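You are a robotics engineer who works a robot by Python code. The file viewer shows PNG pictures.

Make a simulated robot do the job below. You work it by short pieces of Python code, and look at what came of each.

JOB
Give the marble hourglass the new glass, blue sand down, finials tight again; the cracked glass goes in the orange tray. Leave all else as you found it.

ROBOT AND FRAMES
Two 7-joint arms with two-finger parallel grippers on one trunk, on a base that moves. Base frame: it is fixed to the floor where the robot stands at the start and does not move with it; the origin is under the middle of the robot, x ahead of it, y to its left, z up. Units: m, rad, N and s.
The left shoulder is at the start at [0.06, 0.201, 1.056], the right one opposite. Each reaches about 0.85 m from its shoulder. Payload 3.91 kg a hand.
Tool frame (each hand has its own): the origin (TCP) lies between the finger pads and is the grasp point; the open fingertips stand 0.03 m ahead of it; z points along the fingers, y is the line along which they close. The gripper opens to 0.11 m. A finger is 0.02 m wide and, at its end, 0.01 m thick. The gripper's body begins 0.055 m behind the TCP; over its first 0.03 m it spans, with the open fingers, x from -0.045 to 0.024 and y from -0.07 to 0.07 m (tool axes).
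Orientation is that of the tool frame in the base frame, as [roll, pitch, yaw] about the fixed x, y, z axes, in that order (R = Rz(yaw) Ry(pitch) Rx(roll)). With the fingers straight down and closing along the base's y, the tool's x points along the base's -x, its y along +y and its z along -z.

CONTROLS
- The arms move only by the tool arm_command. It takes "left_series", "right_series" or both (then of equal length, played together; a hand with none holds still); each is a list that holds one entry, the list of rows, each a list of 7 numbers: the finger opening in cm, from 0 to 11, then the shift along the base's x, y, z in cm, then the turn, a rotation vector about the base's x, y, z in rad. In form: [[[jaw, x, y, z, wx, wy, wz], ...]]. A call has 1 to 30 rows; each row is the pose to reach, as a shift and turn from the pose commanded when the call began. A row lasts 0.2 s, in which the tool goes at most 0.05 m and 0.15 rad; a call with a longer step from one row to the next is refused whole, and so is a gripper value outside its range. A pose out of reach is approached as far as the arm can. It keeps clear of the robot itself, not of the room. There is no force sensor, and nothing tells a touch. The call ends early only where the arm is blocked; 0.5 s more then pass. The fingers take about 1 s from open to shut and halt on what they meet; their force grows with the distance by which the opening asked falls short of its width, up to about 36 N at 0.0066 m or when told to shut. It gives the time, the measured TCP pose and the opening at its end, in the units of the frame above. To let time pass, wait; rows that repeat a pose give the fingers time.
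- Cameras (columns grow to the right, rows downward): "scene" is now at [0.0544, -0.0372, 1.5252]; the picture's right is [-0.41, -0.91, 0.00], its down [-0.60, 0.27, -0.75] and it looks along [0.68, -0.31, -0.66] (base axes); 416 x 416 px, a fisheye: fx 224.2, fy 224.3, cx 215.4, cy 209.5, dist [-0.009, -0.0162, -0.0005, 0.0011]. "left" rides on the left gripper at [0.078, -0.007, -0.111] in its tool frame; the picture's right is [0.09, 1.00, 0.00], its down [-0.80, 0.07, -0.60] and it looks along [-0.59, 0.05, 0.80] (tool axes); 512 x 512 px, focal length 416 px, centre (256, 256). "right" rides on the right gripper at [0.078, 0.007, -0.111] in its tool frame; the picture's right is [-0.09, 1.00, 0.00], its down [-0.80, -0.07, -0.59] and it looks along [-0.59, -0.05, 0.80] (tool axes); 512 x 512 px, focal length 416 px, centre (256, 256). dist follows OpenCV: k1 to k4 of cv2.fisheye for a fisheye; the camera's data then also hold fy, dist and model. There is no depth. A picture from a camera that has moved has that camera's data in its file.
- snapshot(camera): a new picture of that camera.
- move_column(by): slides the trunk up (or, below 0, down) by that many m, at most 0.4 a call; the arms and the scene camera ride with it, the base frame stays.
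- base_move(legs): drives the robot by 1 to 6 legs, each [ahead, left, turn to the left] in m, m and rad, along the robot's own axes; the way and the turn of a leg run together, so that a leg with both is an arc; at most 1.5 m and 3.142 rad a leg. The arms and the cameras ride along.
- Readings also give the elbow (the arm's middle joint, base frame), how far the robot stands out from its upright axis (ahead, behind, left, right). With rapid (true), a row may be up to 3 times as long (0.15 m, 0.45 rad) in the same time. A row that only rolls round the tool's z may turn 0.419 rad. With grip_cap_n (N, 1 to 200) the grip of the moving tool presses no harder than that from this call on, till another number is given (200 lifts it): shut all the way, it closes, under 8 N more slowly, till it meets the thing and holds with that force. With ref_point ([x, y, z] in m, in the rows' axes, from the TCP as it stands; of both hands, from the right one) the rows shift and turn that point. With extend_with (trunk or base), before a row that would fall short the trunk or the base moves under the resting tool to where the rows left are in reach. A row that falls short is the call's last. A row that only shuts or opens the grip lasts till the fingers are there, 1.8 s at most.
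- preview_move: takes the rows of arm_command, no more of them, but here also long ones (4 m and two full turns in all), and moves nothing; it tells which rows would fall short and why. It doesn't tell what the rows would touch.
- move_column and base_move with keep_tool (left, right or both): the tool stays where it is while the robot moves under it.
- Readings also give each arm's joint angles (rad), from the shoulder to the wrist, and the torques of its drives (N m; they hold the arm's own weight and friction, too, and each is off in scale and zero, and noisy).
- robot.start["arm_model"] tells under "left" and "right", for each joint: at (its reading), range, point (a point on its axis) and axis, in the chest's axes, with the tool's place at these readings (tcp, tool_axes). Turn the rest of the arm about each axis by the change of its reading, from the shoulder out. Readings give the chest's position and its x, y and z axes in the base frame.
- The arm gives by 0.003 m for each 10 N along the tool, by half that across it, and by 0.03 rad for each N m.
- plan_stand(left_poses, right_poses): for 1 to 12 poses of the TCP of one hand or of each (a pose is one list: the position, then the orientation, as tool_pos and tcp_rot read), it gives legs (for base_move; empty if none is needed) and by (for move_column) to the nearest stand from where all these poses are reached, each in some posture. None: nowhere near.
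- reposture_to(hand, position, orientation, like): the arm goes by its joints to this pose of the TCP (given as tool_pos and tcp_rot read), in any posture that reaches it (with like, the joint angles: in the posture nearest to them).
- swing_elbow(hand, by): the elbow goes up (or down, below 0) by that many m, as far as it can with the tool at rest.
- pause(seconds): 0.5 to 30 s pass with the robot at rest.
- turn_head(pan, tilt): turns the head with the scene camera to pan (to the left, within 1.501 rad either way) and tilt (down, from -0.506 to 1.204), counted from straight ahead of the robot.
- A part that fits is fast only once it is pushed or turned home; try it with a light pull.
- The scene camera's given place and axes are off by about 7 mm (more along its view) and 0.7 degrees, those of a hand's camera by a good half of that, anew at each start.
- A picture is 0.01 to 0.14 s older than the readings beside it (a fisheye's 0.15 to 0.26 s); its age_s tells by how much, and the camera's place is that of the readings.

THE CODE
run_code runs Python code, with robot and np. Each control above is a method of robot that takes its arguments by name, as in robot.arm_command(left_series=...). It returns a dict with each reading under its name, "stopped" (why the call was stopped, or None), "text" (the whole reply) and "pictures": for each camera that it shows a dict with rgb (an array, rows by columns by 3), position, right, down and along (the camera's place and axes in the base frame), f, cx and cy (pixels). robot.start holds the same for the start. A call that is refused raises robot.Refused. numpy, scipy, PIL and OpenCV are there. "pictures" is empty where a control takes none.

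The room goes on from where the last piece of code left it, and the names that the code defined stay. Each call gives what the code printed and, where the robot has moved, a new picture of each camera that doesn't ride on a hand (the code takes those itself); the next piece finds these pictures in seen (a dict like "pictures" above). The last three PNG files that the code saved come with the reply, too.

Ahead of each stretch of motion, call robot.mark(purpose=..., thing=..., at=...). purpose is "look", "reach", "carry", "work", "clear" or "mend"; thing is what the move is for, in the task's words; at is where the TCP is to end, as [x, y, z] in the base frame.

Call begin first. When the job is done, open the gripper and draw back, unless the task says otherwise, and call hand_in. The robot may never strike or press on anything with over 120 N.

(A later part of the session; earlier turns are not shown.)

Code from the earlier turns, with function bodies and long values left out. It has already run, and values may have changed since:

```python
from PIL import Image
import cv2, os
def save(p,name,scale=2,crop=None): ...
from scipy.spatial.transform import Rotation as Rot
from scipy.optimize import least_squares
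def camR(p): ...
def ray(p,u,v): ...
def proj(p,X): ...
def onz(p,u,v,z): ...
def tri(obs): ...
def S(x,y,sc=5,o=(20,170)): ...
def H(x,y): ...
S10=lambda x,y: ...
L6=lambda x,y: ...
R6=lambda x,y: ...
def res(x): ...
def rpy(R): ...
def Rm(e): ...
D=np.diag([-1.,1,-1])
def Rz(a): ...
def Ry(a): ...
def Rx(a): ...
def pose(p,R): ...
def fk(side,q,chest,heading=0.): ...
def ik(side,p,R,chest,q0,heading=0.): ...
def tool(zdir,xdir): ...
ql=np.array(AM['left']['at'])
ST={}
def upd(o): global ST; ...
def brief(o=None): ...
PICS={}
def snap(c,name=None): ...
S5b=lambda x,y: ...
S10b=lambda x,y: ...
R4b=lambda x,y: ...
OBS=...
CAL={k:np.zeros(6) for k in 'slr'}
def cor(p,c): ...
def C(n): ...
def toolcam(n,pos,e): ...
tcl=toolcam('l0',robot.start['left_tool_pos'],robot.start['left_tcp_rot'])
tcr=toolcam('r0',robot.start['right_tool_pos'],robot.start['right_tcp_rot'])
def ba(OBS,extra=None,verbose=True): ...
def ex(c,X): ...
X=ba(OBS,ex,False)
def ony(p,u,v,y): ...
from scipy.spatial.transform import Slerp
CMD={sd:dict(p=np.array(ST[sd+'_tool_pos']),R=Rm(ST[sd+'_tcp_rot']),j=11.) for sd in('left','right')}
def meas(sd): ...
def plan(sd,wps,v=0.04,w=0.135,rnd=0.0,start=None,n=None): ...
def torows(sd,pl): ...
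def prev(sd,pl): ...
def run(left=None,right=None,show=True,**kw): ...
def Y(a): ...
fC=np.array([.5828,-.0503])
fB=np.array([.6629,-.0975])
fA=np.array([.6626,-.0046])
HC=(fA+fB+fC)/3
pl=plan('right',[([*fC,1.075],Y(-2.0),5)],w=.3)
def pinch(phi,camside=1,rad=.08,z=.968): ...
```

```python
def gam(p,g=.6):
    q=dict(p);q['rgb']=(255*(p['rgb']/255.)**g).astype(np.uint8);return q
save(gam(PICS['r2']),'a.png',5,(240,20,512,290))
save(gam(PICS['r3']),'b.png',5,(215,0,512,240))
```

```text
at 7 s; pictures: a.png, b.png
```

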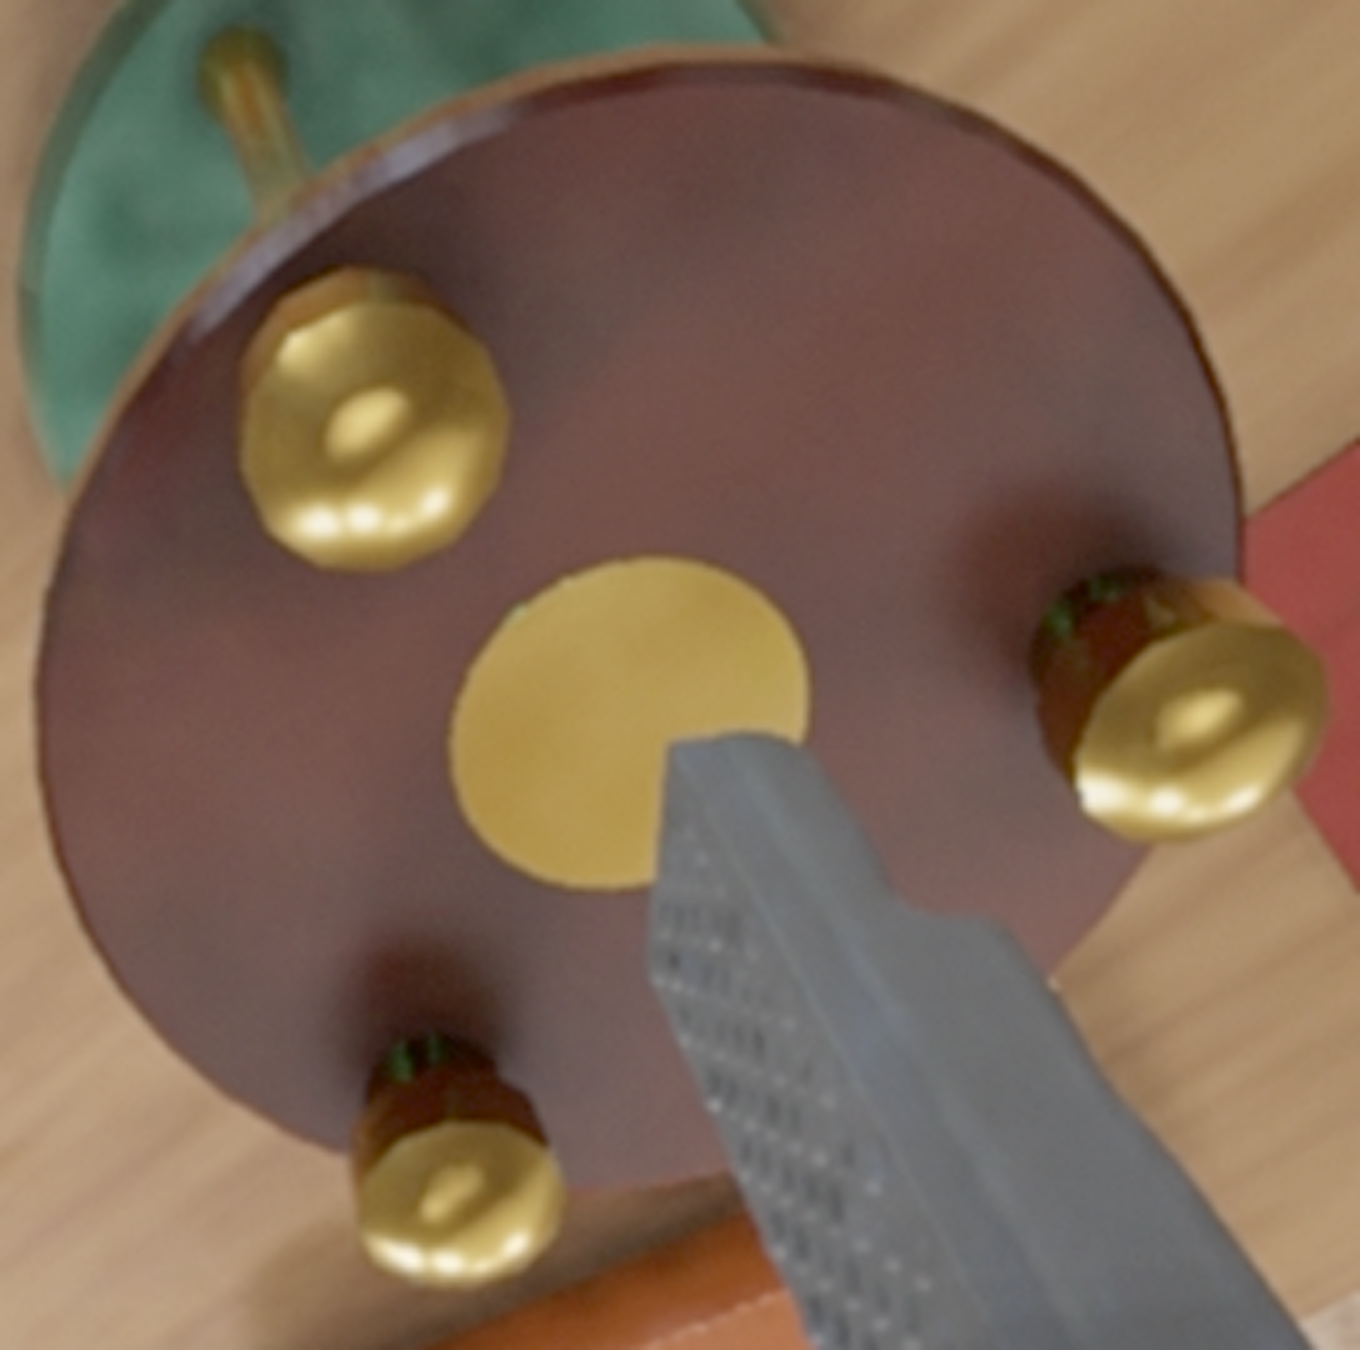

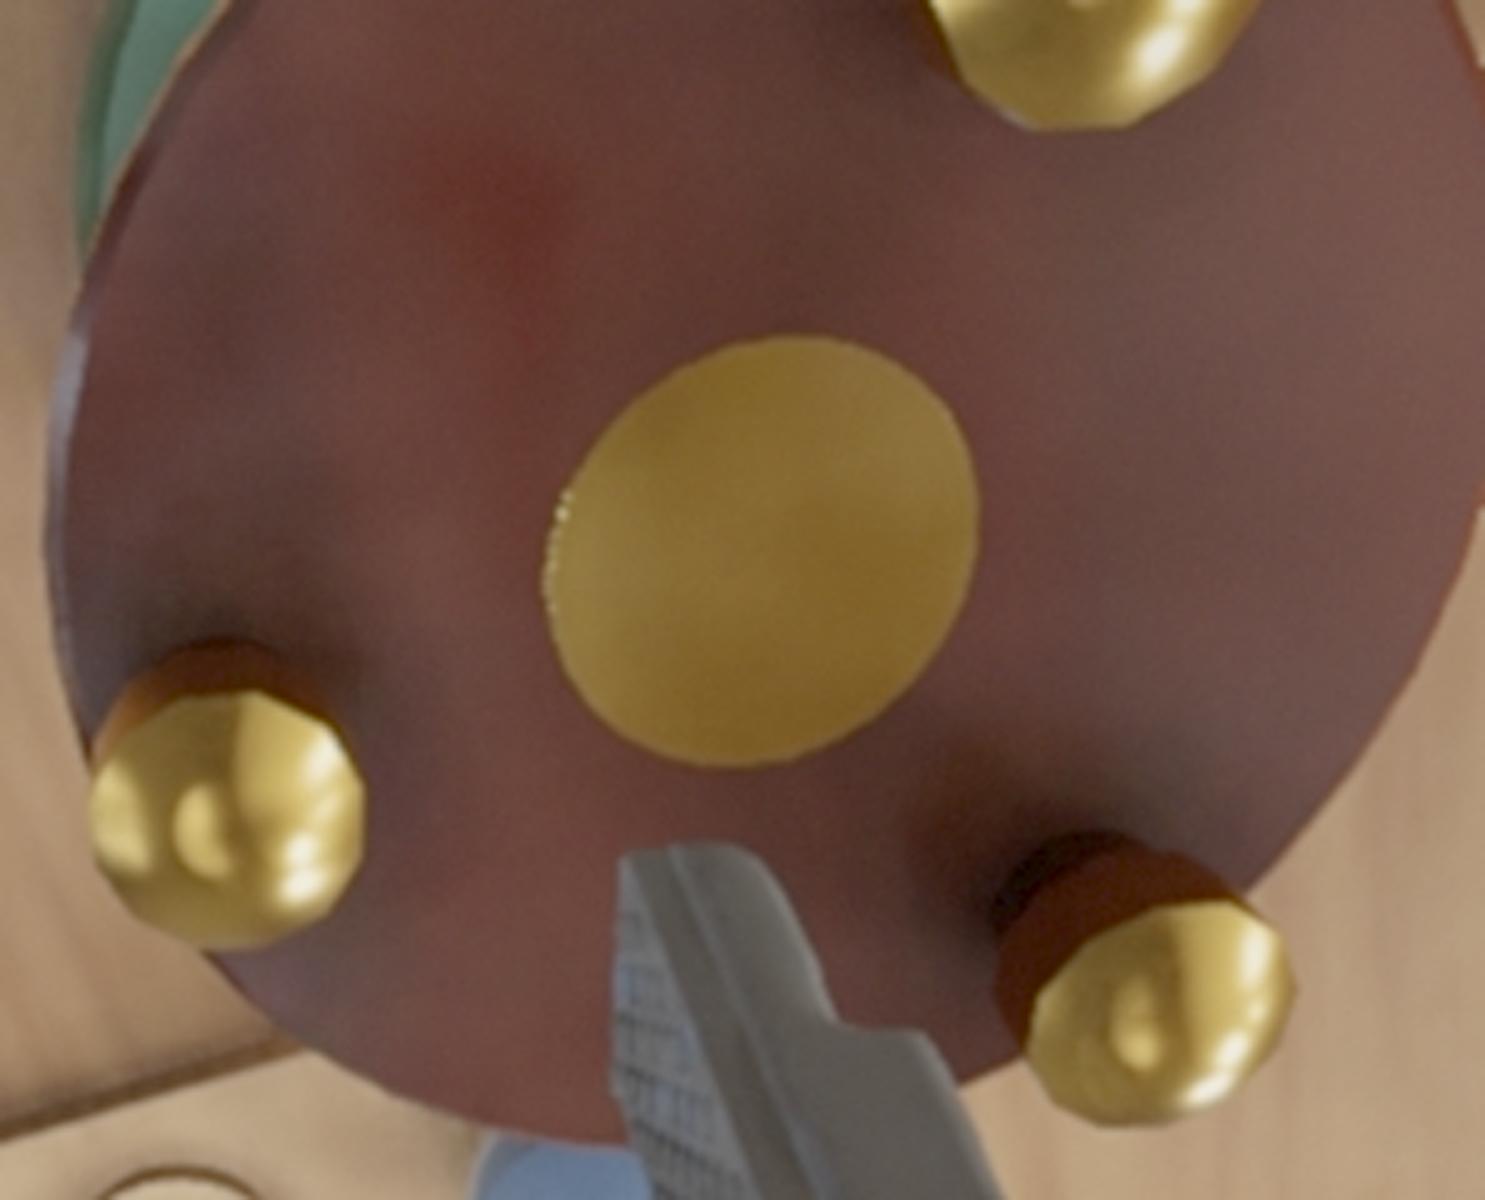

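```python
A5=lambda x,y:S(x,y,5,(240,20));B5=lambda x,y:S(x,y,5,(215,0))
OBS['ring']+=[('r2',H(184,238)),('r3',H(502,507))]
OBS['rk_nr']+=[('r2',H(77,233)),('r3',H(465,565))]
OBS['rk_nl']+=[('r2',H(168,113)),('r3',H(414,462))]
OBS['rk_fl']+=[('r2',H(438,360))]
OBS['blue']+=[('r2',H(325,385))]
OBS['pC']+=[('r2',A5(243,72))]
CIR={
 'disc':[('r2',A5(*q)) for q in[(450,745),(480,648),(560,580),(660,556),(760,592),(808,690),(490,845),(600,889)]]+[('r3',B5(*q)) for q in[(543,580),(590,460),(690,365),(800,334),(920,380),(980,515),(940,650),(850,735),(730,768),(600,715)]],
 'plate':[('r2',A5(*q)) for q in[(48,700),(100,915),(220,1075),(340,1152),(650,1187),(1100,920),(1236,520),(1150,280),(950,125),(750,85),(550,112),(350,205),(160,385)]]+[('r3',B5(*q)) for q in[(72,550),(90,340),(165,150),(300,1042),(450,1120),(600,1143),(1000,1068),(1300,835),(1420,660)]],
 'hC':[('r2',A5(*q)) for q in[(243,460),(268,530),(335,568),(400,568),(470,522),(508,430),(485,350),(420,305),(335,308),(270,360)]]+[('r3',B5(*q)) for q in[(90,810),(120,745),(180,700),(250,692),(325,725),(364,795),(358,865),(305,925),(228,948),(155,930),(103,880)]],
 'hB':[('r2',A5(*q)) for q in[(358,1215),(385,1160),(450,1123),(525,1130),(563,1185),(545,1250),(470,1285),(395,1272)]]+[('r3',B5(*q)) for q in[(1030,1050),(1040,995),(1095,940),(1165,907),(1235,902),(1280,935),(1297,990),(1270,1055),(1200,1112),(1130,1126),(1065,1105)]],
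 'hA':[('r2',A5(*q)) for q in[(1075,770),(1100,695),(1170,640),(1250,622),(1310,655),(1326,720),(1285,795),(1200,838),(1120,832)]]+[('r3',B5(*q)) for q in[(928,0),(960,80),(1030,128),(1125,127),(1210,75),(1258,0)]],
}
C0=dict(disc=[*HC,.974,.018],plate=[*HC,.974,.069],hC=[*fC,1.0,.012],hB=[*fB,1.0,.012],hA=[*fA,1.0,.012])
TIP={'r':(tcr,[H(208,379),H(236,461),H(803,335),H(791,421)]),'l':(tcl,[H(208,322),H(221,416),H(829,376),H(799,462)])}
PC={}
def C(n): return cor(cor(PICS[n],CAL[n[0]]),PC.get(n,np.zeros(6)))
def cres(p,uvs,c):
    uvs=np.array(uvs);R=camR(p);d=np.c_[(uvs[:,0]-p['cx'])/p['f'],(uvs[:,1]-p['cy'])/p['f'],np.ones(len(uvs))]@R.T
    t=(c[2]-p['position'][2])/d[:,2];Q=p['position']+d*t[:,None]
    return (np.linalg.norm(Q[:,:2]-c[:2],axis=1)-c[3])*p['f']/t
def ba2(extra,verbose=True):
    names=list(OBS);cn=list(CIR)
    pn=sorted(set(n for k in names for n,_ in OBS[k])|set(n for k in cn for n,_ in CIR[k]))
    X0=np.array([X[k] if k in X else tri([(C(n),*uv) for n,uv in OBS[k]])[0] for k in names])
    def un(x):
        c={k:x[6*i:6*i+6] for i,k in enumerate('slr')};i=18;tp=x[i:i+4];i+=4
        pc=dict(zip(pn,x[i:i+6*len(pn)].reshape(-1,6)));i+=6*len(pn)
        Xs=dict(zip(names,x[i:i+3*len(names)].reshape(-1,3)));i+=3*len(names)
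        return c,tp,pc,Xs,dict(zip(cn,x[i:].reshape(-1,4)))
    by={n:[(k,uv) for k in names for m,uv in OBS[k] if m==n] for n in pn}
    def f(x):
        c,tp,pc,Xs,Cs=un(x);o=[]
        cs={n:cor(cor(PICS[n],c[n[0]]),pc[n]) for n in pn}
        for n in pn:
            if by[n]:o+=list(((proj(cs[n],[Xs[k] for k,_ in by[n]])-[uv for _,uv in by[n]])/(0.5 if n[0]=='s' else 0.7)).ravel())
            o+=list(pc[n][:3]/.0004)+list(pc[n][3:]/.0015)
        for k in cn:
            for n in sorted(set(n for n,_ in CIR[k])): o+=list(cres(cs[n],[uv for m,uv in CIR[k] if m==n],Cs[k])/.7)
        T=np.array([[tp[0],-tp[2],tp[3]],[-tp[1],-tp[2],tp[3]],[tp[0],tp[2],tp[3]],[-tp[1],tp[2],tp[3]]])
        for k in'lr':o+=list((proj(cor(TIP[k][0],c[k]),T)-TIP[k][1]).ravel()/1.0)
        o+=list((tp-[.01,.01,.055,.03])/.001)+[(tp[0]-tp[1])/.0003]
        o+=list(c['s'][:3]/.006)+list(c['s'][3:]/.01)
        for k in'lr':o+=list(c[k][:3]/.003)+list(c[k][3:]/.006)
        return np.array(o+list(extra(Xs,Cs)))
    x0=np.r_[CAL['s'],CAL['l'],CAL['r'],.01,.01,.055,.03,np.concatenate([PC.get(n,np.zeros(6)) for n in pn]),X0.ravel(),np.concatenate([C0[k] for k in cn])]
    s_=least_squares(f,x0,loss='soft_l1',x_scale=.001,max_nfev=40)
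    c,tp,pc,Xs,Cs=un(s_.x);CAL.update(c);PC.update(pc);X.update(Xs);C0.update(Cs)
    print(CAL,tp,'cost',s_.cost,len(s_.fun))
    if verbose:
        for k in names:print(k,X[k],[(n,np.round(proj(C(n),X[k])[0]-uv,1).tolist()) for n,uv in OBS[k]])
        for n in pn:print(n,PC[n])
    for k in cn:print(k,C0[k],np.std(np.concatenate([cres(C(n),[uv],C0[k]) for n,uv in CIR[k]])).round(2))
def ex2(X,Cs):
    o=ex(None,X)
    for k in'ABC':o+=list((Cs['h'+k][:2]-X['p'+k][:2])/.0007)+[(Cs['h'+k][2]-Cs['hC'][2])/.0003,(Cs['h'+k][3]-Cs['hC'][3])/.0001]
    o+=list((Cs['disc'][:3]-Cs['plate'][:3])/.0005)+list((Cs['disc'][:3]-X['pc'])/.001)
    return o
ba2(ex2)
```

```text
{'s': array([-0.0026,  0.0052,  0.0005, -0.0069,  0.0033,  0.0056]), 'l': array([-0.0003,  0.0031,  0.0012,  0.0026, -0.0068, -0.0057]), 'r': array([ 0.0012,  0.0012, -0.0043, -0.0024,  0.0067, -0.005 ])} [0.0095 0.0095 0.0567 0.0303] cost 48.94085313900368 369
tcorner [ 0.4331 -0.3704  0.7827] [('s0', [0.4, -0.7]), ('r0', [0.1, -0.5]), ('s1', [-0.7, -0.9])]
ring [ 0.5146 -0.2373  0.799 ] [('s0', [0.3, -0.2]), ('r0', [0.4, -0.2]), ('s1', [0.6, -0.4]), ('r2', [0.0, 0.1]), ('r3', [-0.0, -0.2])]
rk_nr [ 0.4782 -0.2771  0.7926] [('s0', [0.3, 0.5]), ('r0', [0.1, 0.4]), ('s1', [0.0, 0.5]), ('r2', [0.0, -0.3]), ('r3', [0.4, 0.3])]
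rk_nl [ 0.4762 -0.1993  0.7907] [('s0', [-0.2, 0.9]), ('r0', [-0.2, 0.2]), ('s1', [-0.6, -0.1]), ('r2', [-0.2, -0.3]), ('r3', [0.4, 0.2])]
rk_fl [ 0.6449 -0.1954  0.7919] [('s0', [-0.2, -0.1]), ('r0', [0.1, -0.4]), ('s1', [-0.3, -0.1]), ('r1', [-0.1, -0.5]), ('r2', [0.1, 1.1])]
rk_fr [ 0.647  -0.2737  0.7917] [('r0', [-0.1, 0.0]), ('r1', [0.0, -0.0])]
blue [ 0.6063 -0.235   0.8217] [('s0', [0.1, 0.6]), ('r0', [-0.3, 0.5]), ('s1', [0.2, 0.4]), ('r1', [0.2, 0.2]), ('r2', [-0.1, -0.1])]
ncap [ 0.606  -0.2345  0.9557] [('s0', [-0.0, -0.0]), ('s1', [0.3, 0.3]), ('r1', [0.1, 0.1])]
candle [0.5117 0.0954 0.8875] [('s0', [0.1, -0.1]), ('l0', [0.0, -0.1]), ('s1', [-0.2, -0.2])]
card_nr [0.4836 0.1778 0.779 ] [('s0', [0.1, -0.6]), ('l0', [0.2, -0.0]), ('s1', [0.2, 0.3])]
pC [ 0.5829 -0.0499  0.8077] [('s0', [0.1, 0.0]), ('l0', [-0.0, -0.0]), ('s1', [0.4, 0.1]), ('r1', [-0.2, -0.1]), ('r2', [0.3, 0.5])]
pB [ 0.6629 -0.097   0.8077] [('s0', [0.1, -0.1]), ('r0', [0.1, -0.2]), ('r1', [-0.2, 0.0])]
pA [ 0.6632 -0.0048  0.8075] [('s0', [0.1, 0.2]), ('s1', [0.4, -0.4]), ('l1', [-0.3, 0.2])]
fA [ 0.6632 -0.0052  1.0007] [('s0', [-0.0, 0.0]), ('s1', [-0.3, 0.1])]
fB [ 0.6629 -0.0976  1.0008] [('s0', [-0.5, 0.1]), ('s1', [-0.1, 0.1])]
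fC [ 0.5827 -0.0506  1.0005] [('s0', [-0.5, -0.1]), ('s1', [-0.1, 0.1])]
pc [ 0.6363 -0.0505  0.9773] [('s0', [0.0, -0.3]), ('s1', [0.2, -0.0])]
star1 [0.8662 0.1007 0.7827] [('s0', [0.0, 0.2]), ('s1', [0.0, 0.1]), ('l1', [-0.0, 0.1])]
star2 [0.8593 0.3447 0.7826] [('s1', [-0.4, -0.1]), ('l1', [-0.1, -0.1])]
gs1 [0.7674 0.3117 0.7826] [('s1', [-0.1, -0.1]), ('l1', [-0.0, -0.0])]
gs2 [0.7658 0.3682 0.7826] [('s1', [-0.3, -0.2]), ('l1', [-0.1, -0.1])]
gs3 [0.955  0.3182 0.7827] [('s0', [0.1, 0.0]), ('s1', [0.5, -0.2]), ('l1', [0.3, -0.0])]
tr_fl [ 0.9717 -0.0762  0.8241] [('s0', [0.1, -0.0]), ('s1', [-0.1, 0.0])]
tr_fr [ 0.9443 -0.2805  0.8151] [('s0', [-0.1, 0.1]), ('s1', [0.1, -0.1])]
tr_nr [ 0.8459 -0.2623  0.8144] [('s0', [-0.4, -0.2]), ('s1', [-0.0, 0.4]), ('r1', [-0.2, 0.0])]
l0 [ 0.     -0.0001 -0.      0.0003  0.0002  0.0002]
l1 [-0.0001  0.     -0.      0.     -0.0006 -0.0009]
r0 [ 0.0001 -0.     -0.      0.0004  0.0006  0.0002]
r1 [-0.0001 -0.0001  0.      0.0004 -0.0008 -0.0003]
r2 [ 0.0001 -0.      0.     -0.0004 -0.0001  0.0002]
r3 [ 0.0001  0.0001 -0.0001 -0.0003  0.0012 -0.0002]
s0 [ 0.      0.     -0.     -0.0002  0.0002 -0.0004]
s1 [-0.      0.      0.      0.     -0.0001  0.0006]
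disc [ 0.6364 -0.0509  0.9775  0.0203] 0.37
plate [ 0.6364 -0.0508  0.9775  0.0661] 0.94
hC [ 0.5833 -0.0502  1.0011  0.0124] 0.28
hB [ 0.6628 -0.0968  1.0011  0.0124] 0.44
hA [ 0.6633 -0.0052  1.0012  0.0124] 0.6
at 7 s; pictures: none, as the robot has not moved
```

```python
FIN={k:np.array(C0['h'+k][:2]) for k in'ABC'};ZG=1.0135
CMD['right']['p']+=np.array([-.0016,.0008,-.0012]);CMD['right']['R']=Rot.from_rotvec([-.003,.002,0]).as_matrix()@CMD['right']['R']
robot.mark(purpose='reach',thing='near finial',at=[*FIN['C'],ZG])
run(right=plan('right',[([*FIN['C'],1.04],Y(-2.0),4.5),([*FIN['C'],ZG],Y(-2.1),4.0)],v=.02))
def circ(c,r,n=48):
    a=np.linspace(0,2*np.pi,n);return np.c_[c[0]+r*np.cos(a),c[1]+r*np.sin(a),np.full(n,c[2])]
def over(n,curves,name,scale=4,crop=(130,60,390,320),g=.7):
    p=C(n);a=gam(PICS[n],g)['rgb'][crop[1]:crop[3],crop[0]:crop[2]];a=cv2.resize(a,None,fx=scale,fy=scale,interpolation=cv2.INTER_CUBIC)
    for cv in curves:
        q=(proj(p,cv)-crop[:2]+.5)*scale-.5
        for u in q: cv2.circle(a,(int(round(u[0])),int(round(u[1]))),1,(0,255,255),-1)
    Image.fromarray(a).save(name)
def model(): return [circ(C0[k][:3],C0[k][3],96 if k=='plate' else 24) for k in C0]
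snap('right','r4');over('r4',model(),'a.png',3,(100,0,512,330))
```

```text
right p [ 0.5826 -0.0488  1.0142] err mm [-0.7  1.4  0.7] rot err [-0.005 -0.003 -0.003] open 0.0395 q [-0.654, 0.361, -0.141, 1.93, -0.311, 1.038, 2.801] tq [-2.24, -7.87, 1.21, -5.97, 0.08, -0.01, -0.04] t 9.2
at 9 s; pictures: scene, a.png
```

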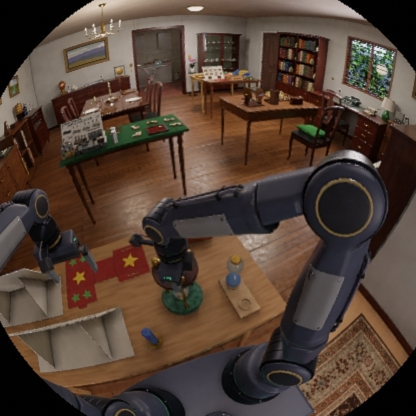

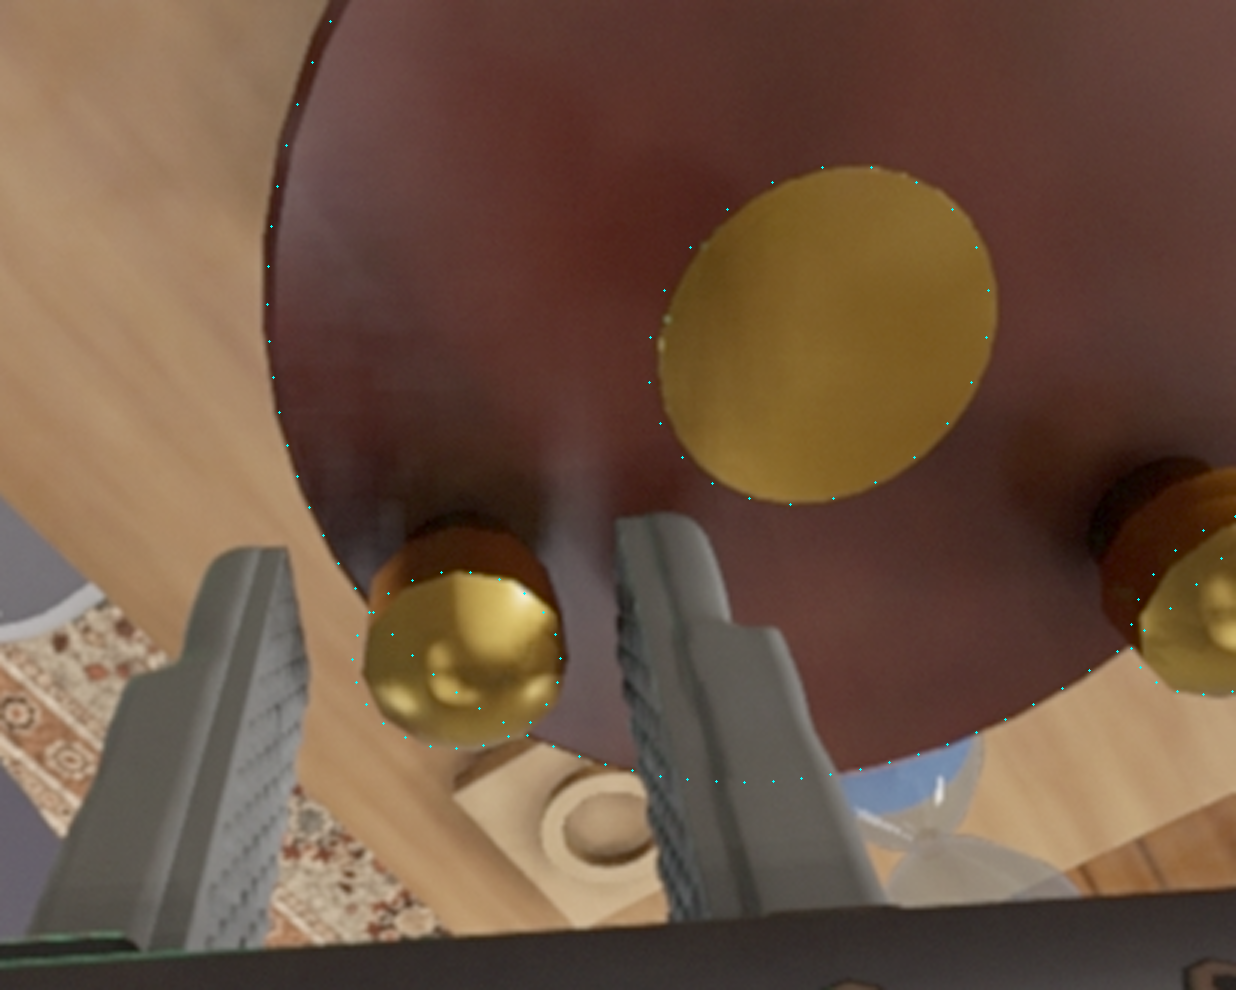

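```python
robot.mark(purpose='work',thing='near finial',at=[*FIN['C'],ZG])
c=CMD['right']
run(right=[(c['p'],c['R'],0.)])
snap('right','r5')
run(right=[(c['p'],Y(-2.1+a),0.) for a in(.08,.2,.3)])
snap('right','r6');over('r5',model(),'a.png',3,(100,0,512,330));over('r6',model(),'b.png',3,(100,0,512,330))
```

```text
right p [ 0.5839 -0.0505  1.0139] err mm [ 0.6 -0.3  0.4] rot err [-0.007 -0.002 -0.003] open 0.0238 q [-0.654, 0.361, -0.143, 1.932, -0.311, 1.037, 2.801] tq [-3.36, -7.27, 2.04, -5.02, 0.41, 0.19, -0.01] t 10.2
right p [ 0.584  -0.0505  1.0139] err mm [ 0.7 -0.3  0.4] rot err [-0.004 -0.003 -0.002] open 0.0238 q [-0.609, 0.361, -0.087, 1.93, -0.33, 1.042, 2.519] tq [-3.22, -7.04, 2.65, -4.94, 0.54, -0.23, 0.0] t 11.2
at 11 s; pictures: scene, a.png, b.png
```

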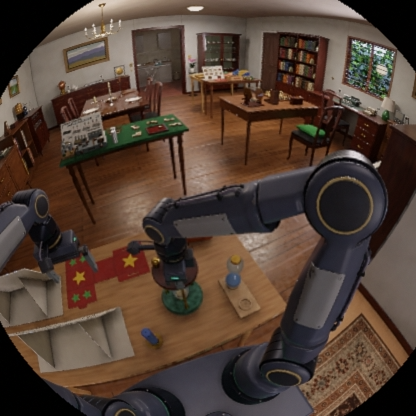

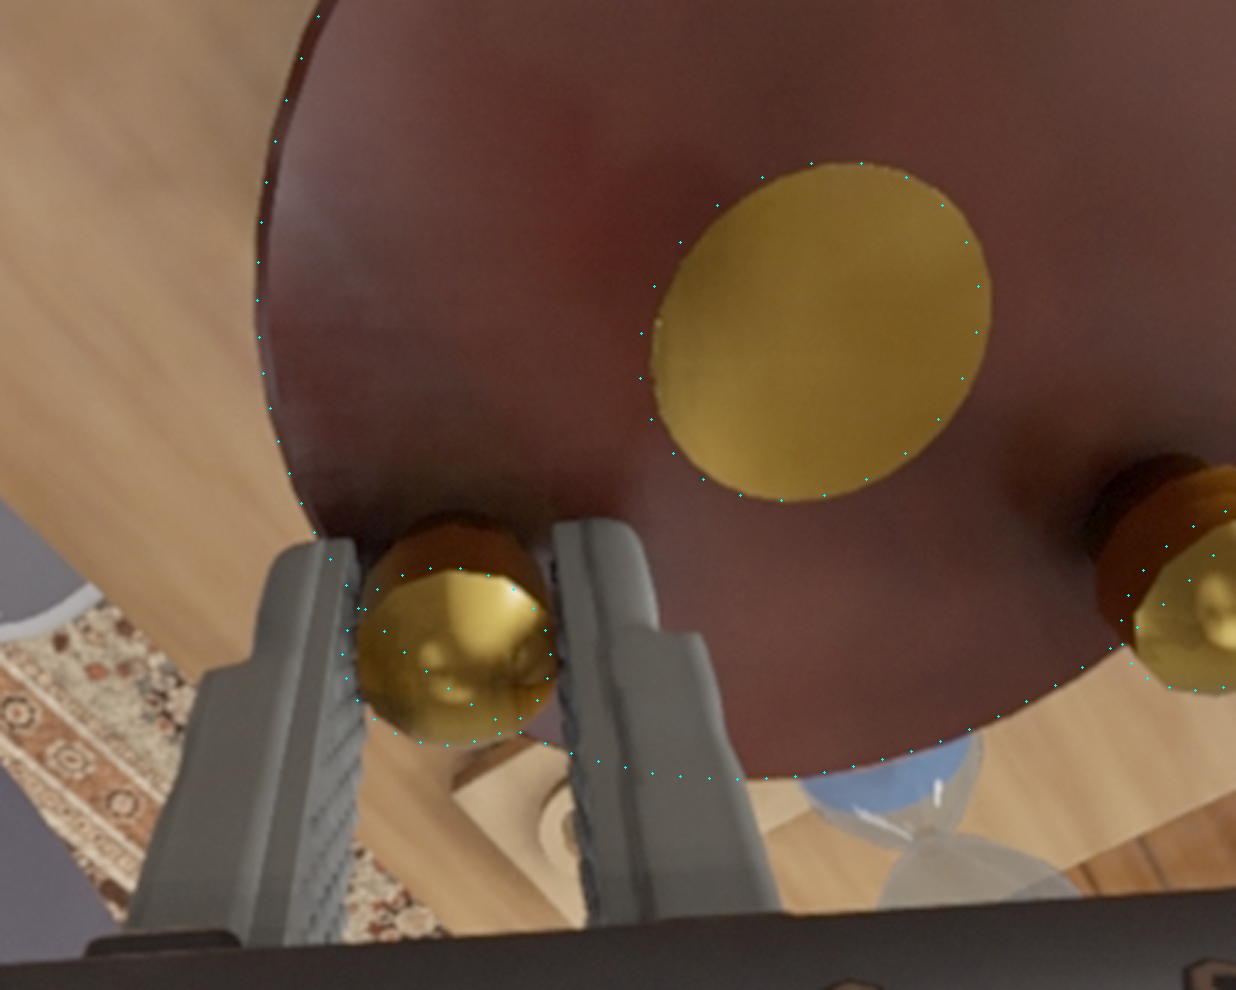

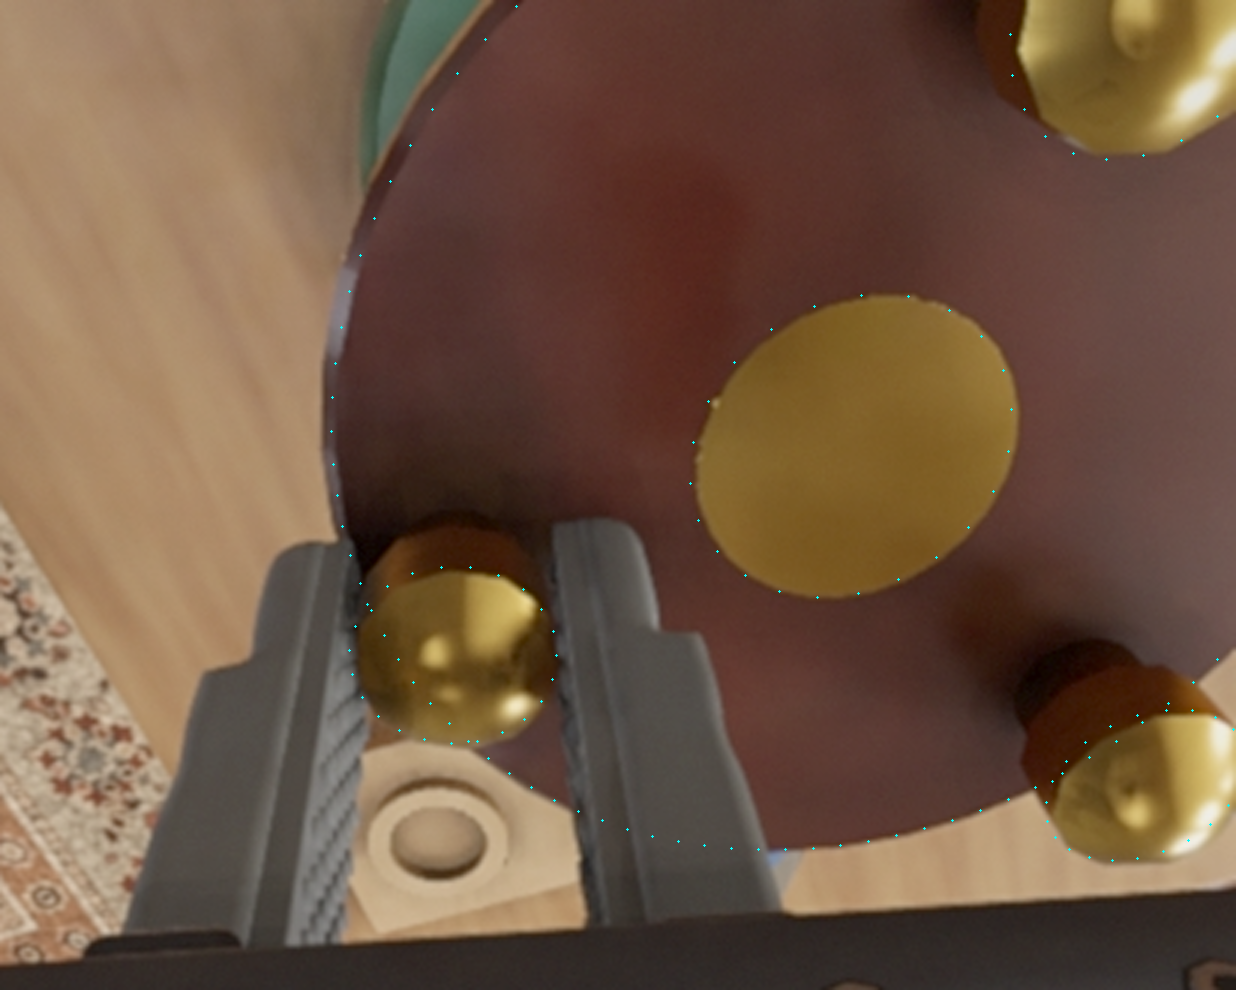

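```python
def spin(sd,a0,a1,dz=0.,j=None,xy=None,step=.40):
    c=CMD[sd];n=int(np.ceil(abs(a1-a0)/step+1));vel=np.ones(n)
    if n>2:vel[0]=vel[-1]=.5
    t=np.cumsum(vel)/vel.sum();p1=c['p']+[0,0,dz]
    if xy is not None:p1[:2]=xy
    return [(c['p']+(p1-c['p'])*u,Y(a0+(a1-a0)*u),c['j'] if j is None else j) for u in t]
prev('right',spin('right',-1.8,3.7))
try:
    run(right=spin('right',-1.8,0.9,.0008))
except robot.Refused as e: print('REF',e)
snap('right','r7');over('r7',model(),'a.png',3,(0,0,412,330))
```

```text
every row is in reach
right p [ 0.5845 -0.05    1.0145] err mm [1.2 0.2 0.2] rot err [ 0.002  0.001 -0.002] open 0.0238 q [-0.18, 0.387, 0.435, 1.929, -0.511, 1.112, -0.012] tq [-3.45, -9.06, 3.18, -4.6, 0.38, 0.44, -0.04] t 13.2
at 13 s; pictures: scene, a.png
```

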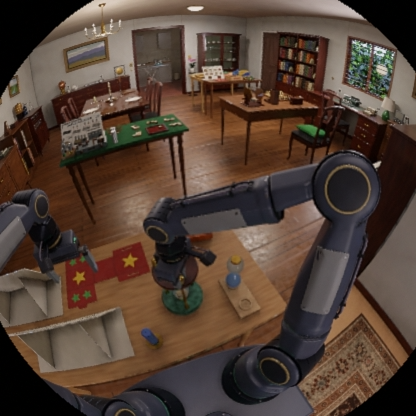

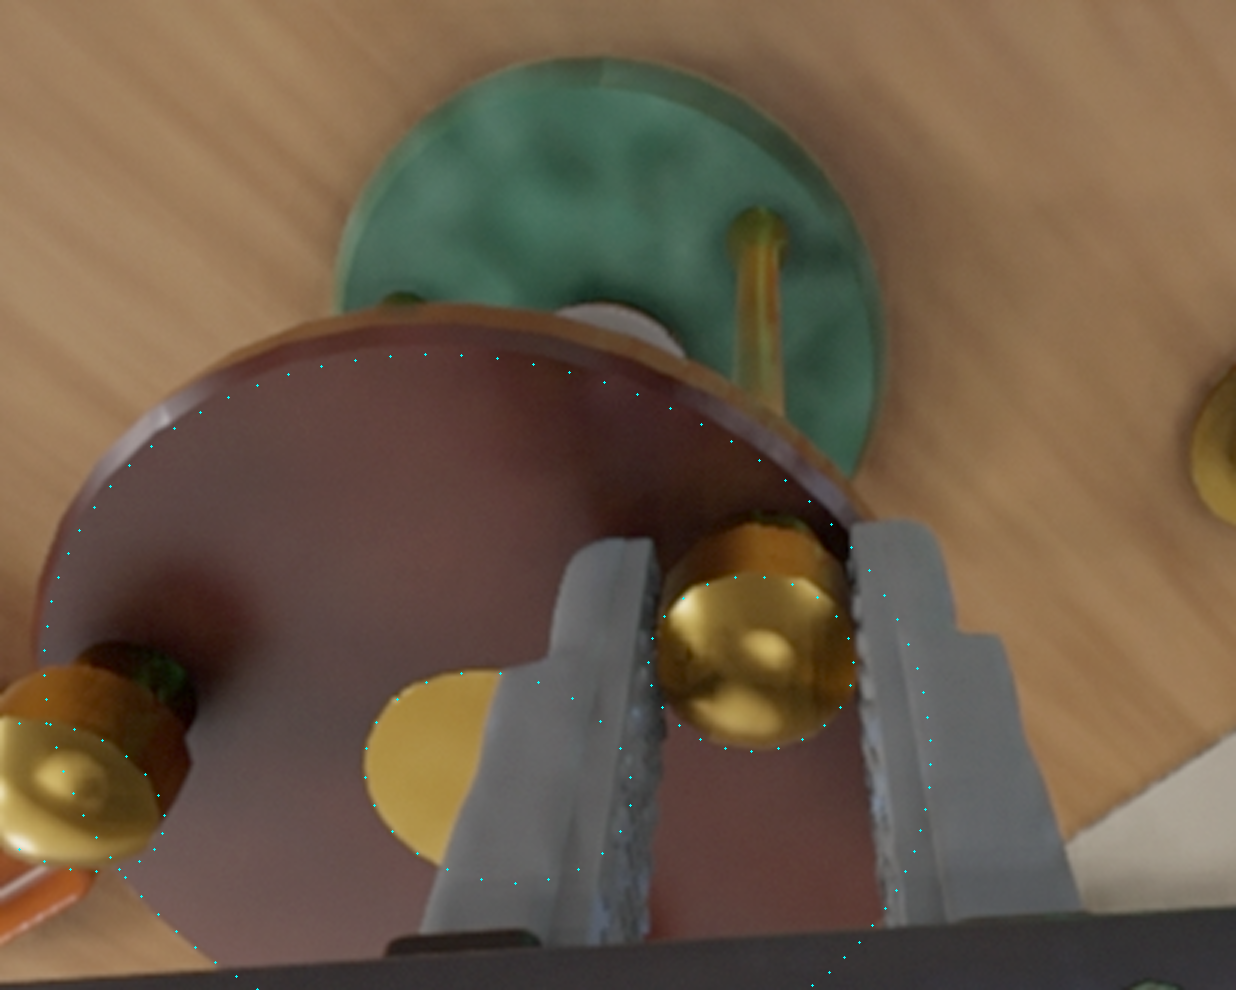

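```python
def jac(sd):
    q=np.array(ST[sd+'_joint angles']);ch=np.zeros(3);J=np.zeros((6,7));p0,R0,_=fk(sd,q,ch)
    for i in range(7):
        q2=q.copy();q2[i]+=1e-4;p,R,_=fk(sd,q2,ch);J[:3,i]=(p-p0)/1e-4;J[3:,i]=Rot.from_matrix(R@R0.T).as_rotvec()/1e-4
    return J
def force(sd,tq0):
    J=jac(sd);d=np.array(ST[sd+'_joint torques'])-tq0
    w=1/np.array([.4,.4,.3,.3,.15,.15]);return np.linalg.lstsq(J[:3,:6].T*w[:,None],d[:6]*w,rcond=None)[0]
def tq(sd): return np.array(ST[sd+'_joint torques'])
run(right=spin('right',0.9,3.75,.001))
snap('right','r8');t0=tq('right')
c=CMD['right'];run(right=[(c['p']+[0,0,.0025],c['R'],0.)])
print('hand force',force('right',t0), jac('right')[2])
snap('right','r9');over('r8',model(),'a.png',3,(100,0,512,330));over('r9',model(),'b.png',3,(100,0,512,330))
```

```text
right p [ 0.5848 -0.0513  1.0146] err mm [ 1.5 -1.1 -0.7] rot err [ 0.    -0.001  0.002] open 0.0238 q [0.23, 0.55, 1.0, 1.929, -0.761, 1.276, -2.634] tq [-4.01, -9.32, 4.82, -4.9, 0.37, -0.21, -0.05] t 15.6
right p [ 0.5848 -0.0513  1.0147] err mm [ 1.5 -1.1 -3.1] rot err [ 0.    -0.001  0.002] open 0.0238 q [0.232, 0.548, 1.0, 1.93, -0.759, 1.276, -2.634] tq [-5.23, -11.45, 5.8, -6.74, 0.47, -0.06, 0.04] t 16.0
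hand force [-0.391  -0.5603  8.0912] [-0.1049 -0.2503  0.1903 -0.2217 -0.0031 -0.001  -0.    ]
at 16 s; pictures: scene, a.png, b.png
```

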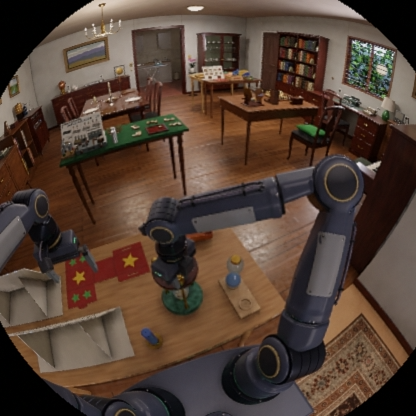

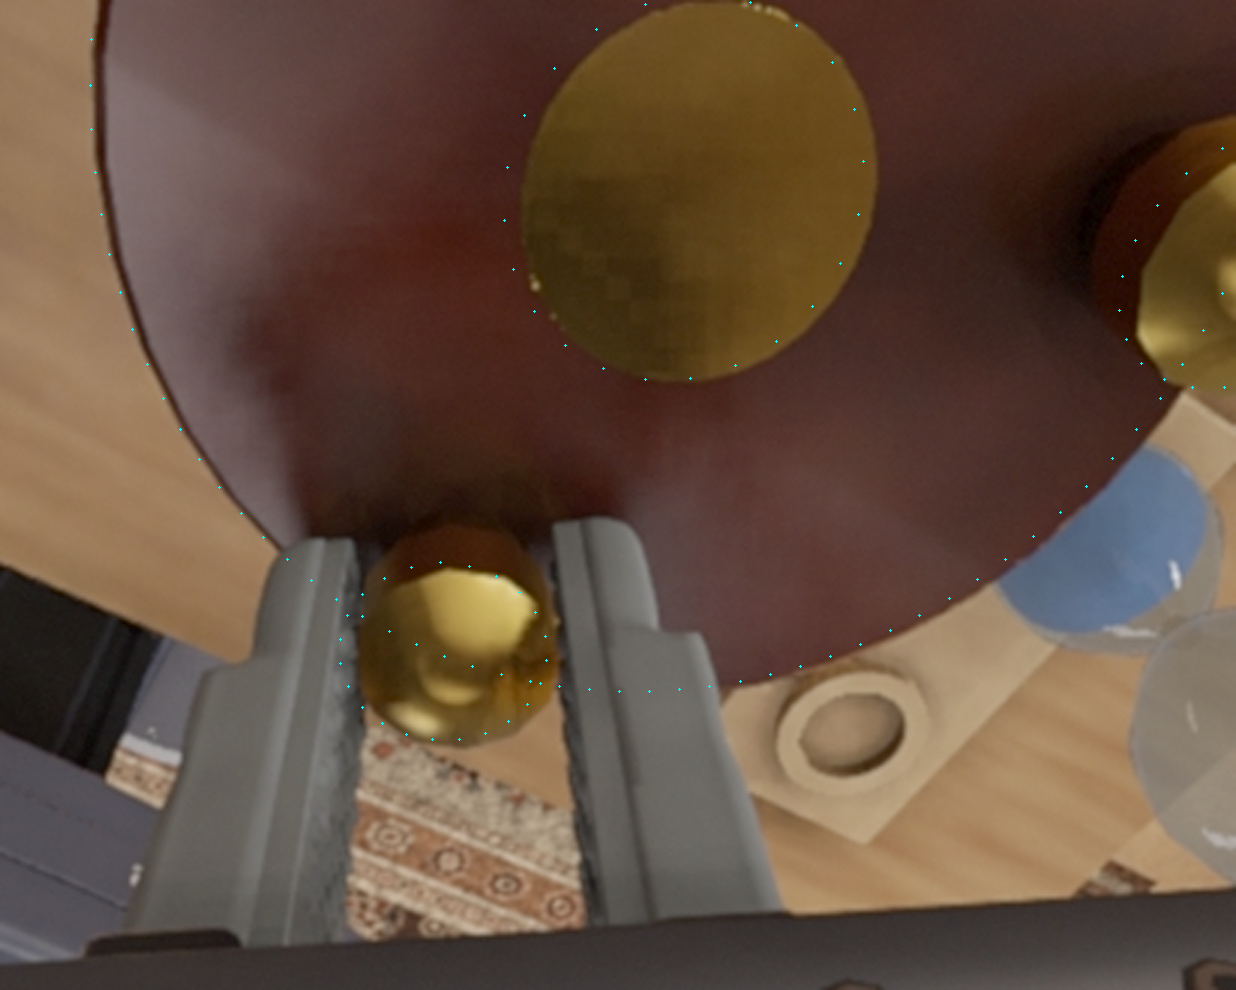

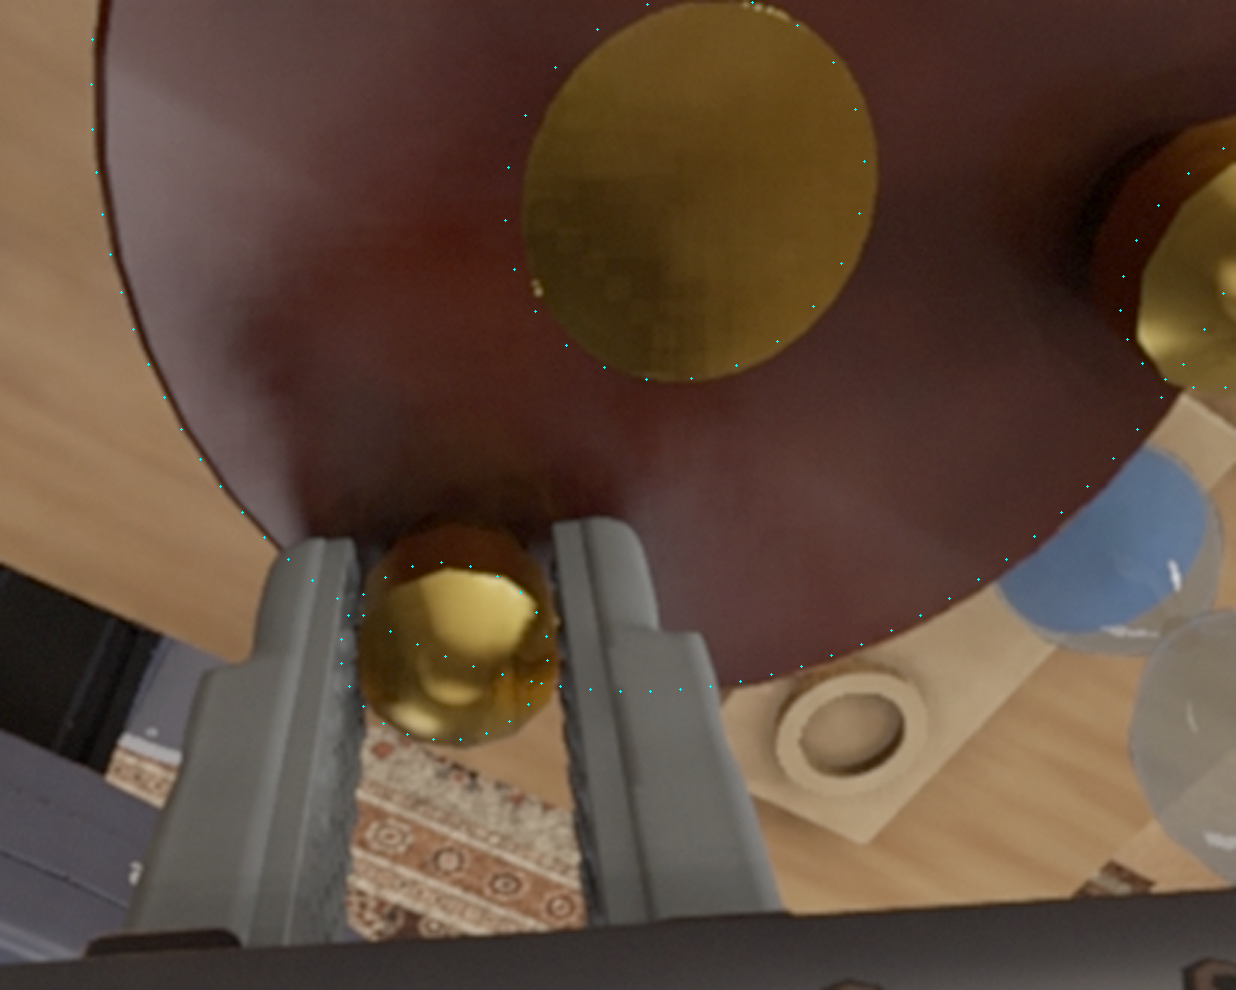

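```python
def hold(sd,j,dz=0.):
    c=CMD[sd];return [(c['p']+[0,0,dz],c['R'],j)]
def seq(sd,*fs):
    """chain row makers, each starting where the last ended"""
    c0=CMD[sd];out=[]
    for f in fs:
        pl=f();out+=pl;CMD[sd]=dict(p=pl[-1][0],R=pl[-1][1],j=pl[-1][2])
    CMD[sd]=c0;return out
def z_to(sd,z): return z-CMD[sd]['p'][2]
R_='right'
run(right=seq(R_,lambda:hold(R_,2.0,z_to(R_,1.0145)),lambda:hold(R_,3.8),lambda:spin(R_,3.75,-2.05),lambda:hold(R_,0.)))
snap('right','r10')
run(right=spin(R_,-2.05,0.85,.0025))
snap('right','r11');over('r10',model(),'a.png',3,(100,0,512,330));over('r11',model(),'b.png',3,(0,0,412,330))
```

```text
right p [ 0.5849 -0.0512  1.0149] err mm [ 1.6 -1.   0.4] rot err [ 0.001 -0.002 -0.005] open 0.0238 q [-0.658, 0.358, -0.148, 1.929, -0.302, 1.04, 2.744] tq [-3.22, -7.36, 1.84, -5.32, 0.18, -0.02, 0.01] t 21.1
right p [ 0.5851 -0.0494  1.0151] err mm [ 1.8  0.8 -1.9] rot err [0.    0.003 0.007] open 0.0238 q [-0.202, 0.382, 0.408, 1.927, -0.499, 1.114, 0.021] tq [-3.28, -9.37, 3.51, -5.3, 0.37, 0.5, -0.04] t 23.4
at 23 s; pictures: scene, a.png, b.png
```

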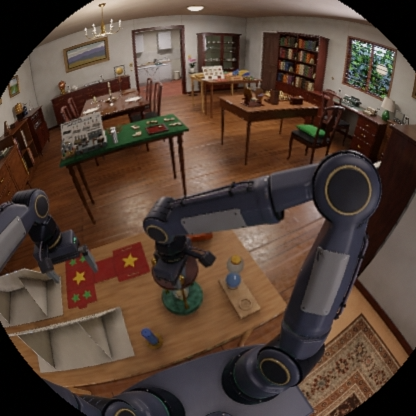

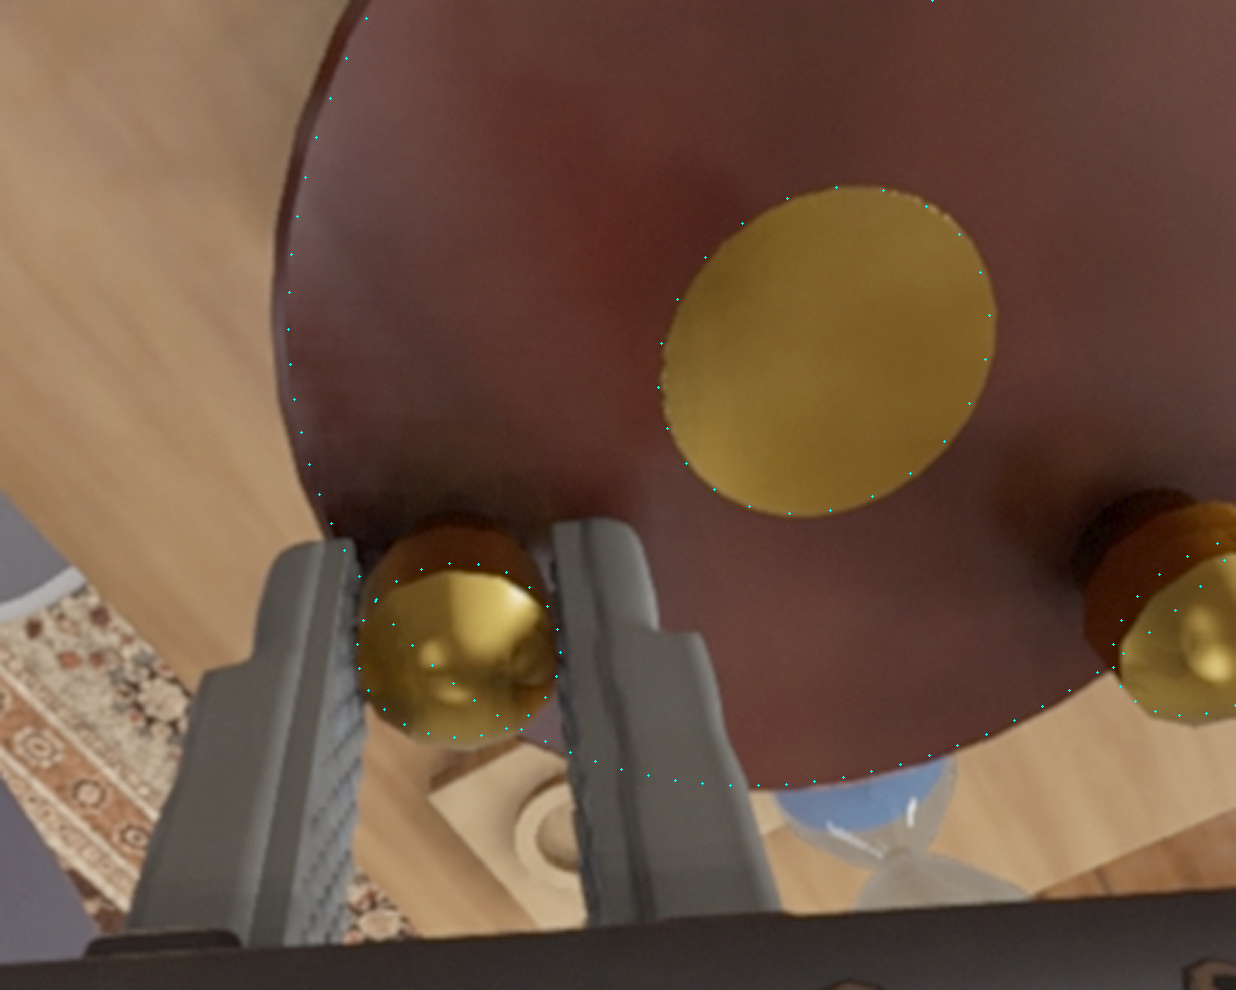

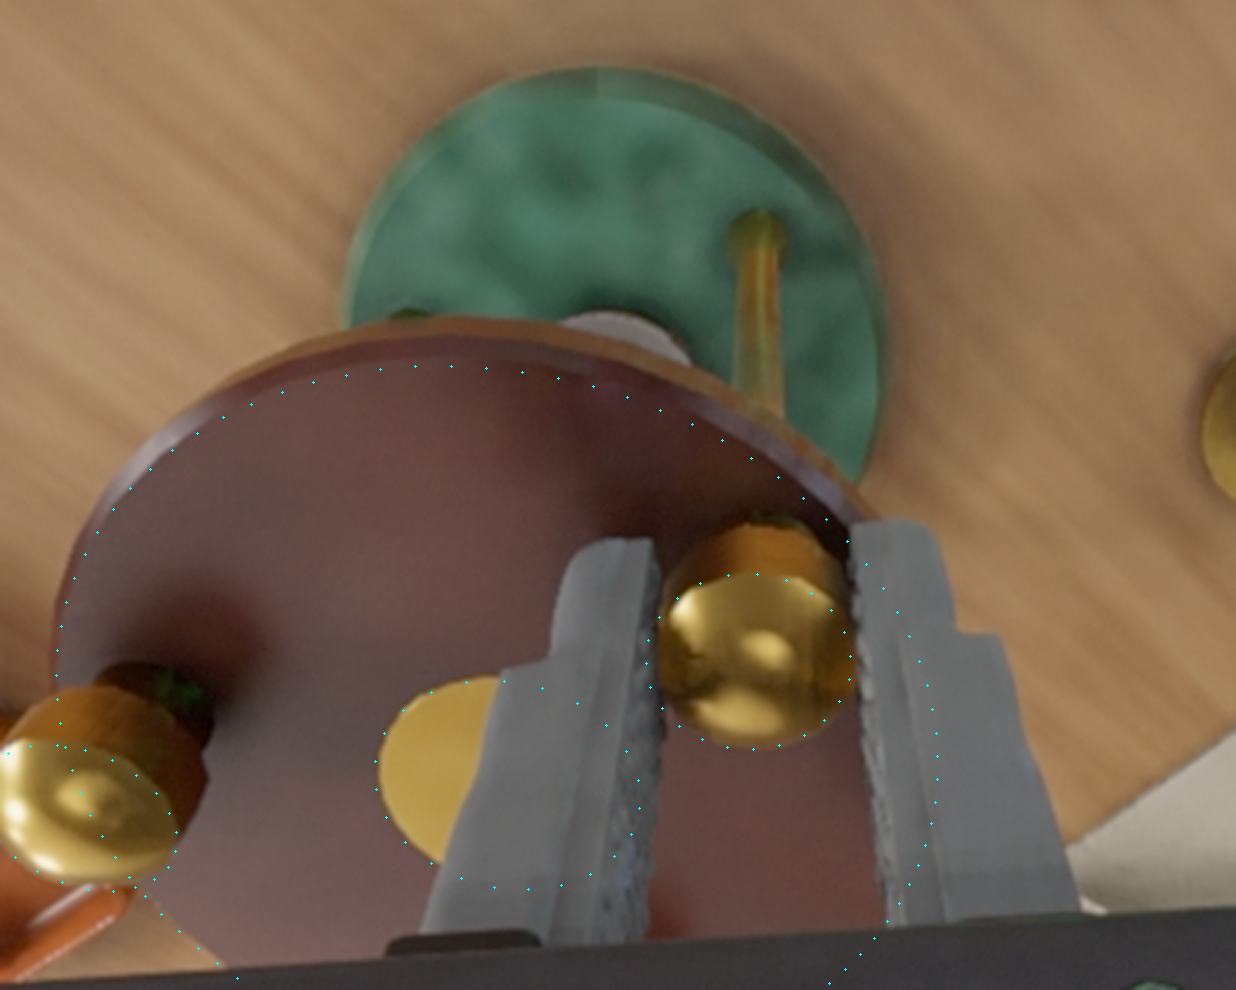

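```python
run(right=spin(R_,0.85,3.75,.0008))
snap('right','r12');over('r12',model(),'a.png',3,(100,0,512,330))
```

```text
right p [ 0.5846 -0.0498  1.0156] err mm [ 1.3  0.4 -2.2] rot err [ 0.    -0.003  0.005] open 0.0238 q [0.236, 0.55, 1.007, 1.932, -0.763, 1.276, -2.632] tq [-4.18, -11.02, 5.38, -5.14, 0.46, 0.41, -0.05] t 25.5
at 26 s; pictures: scene, a.png
```

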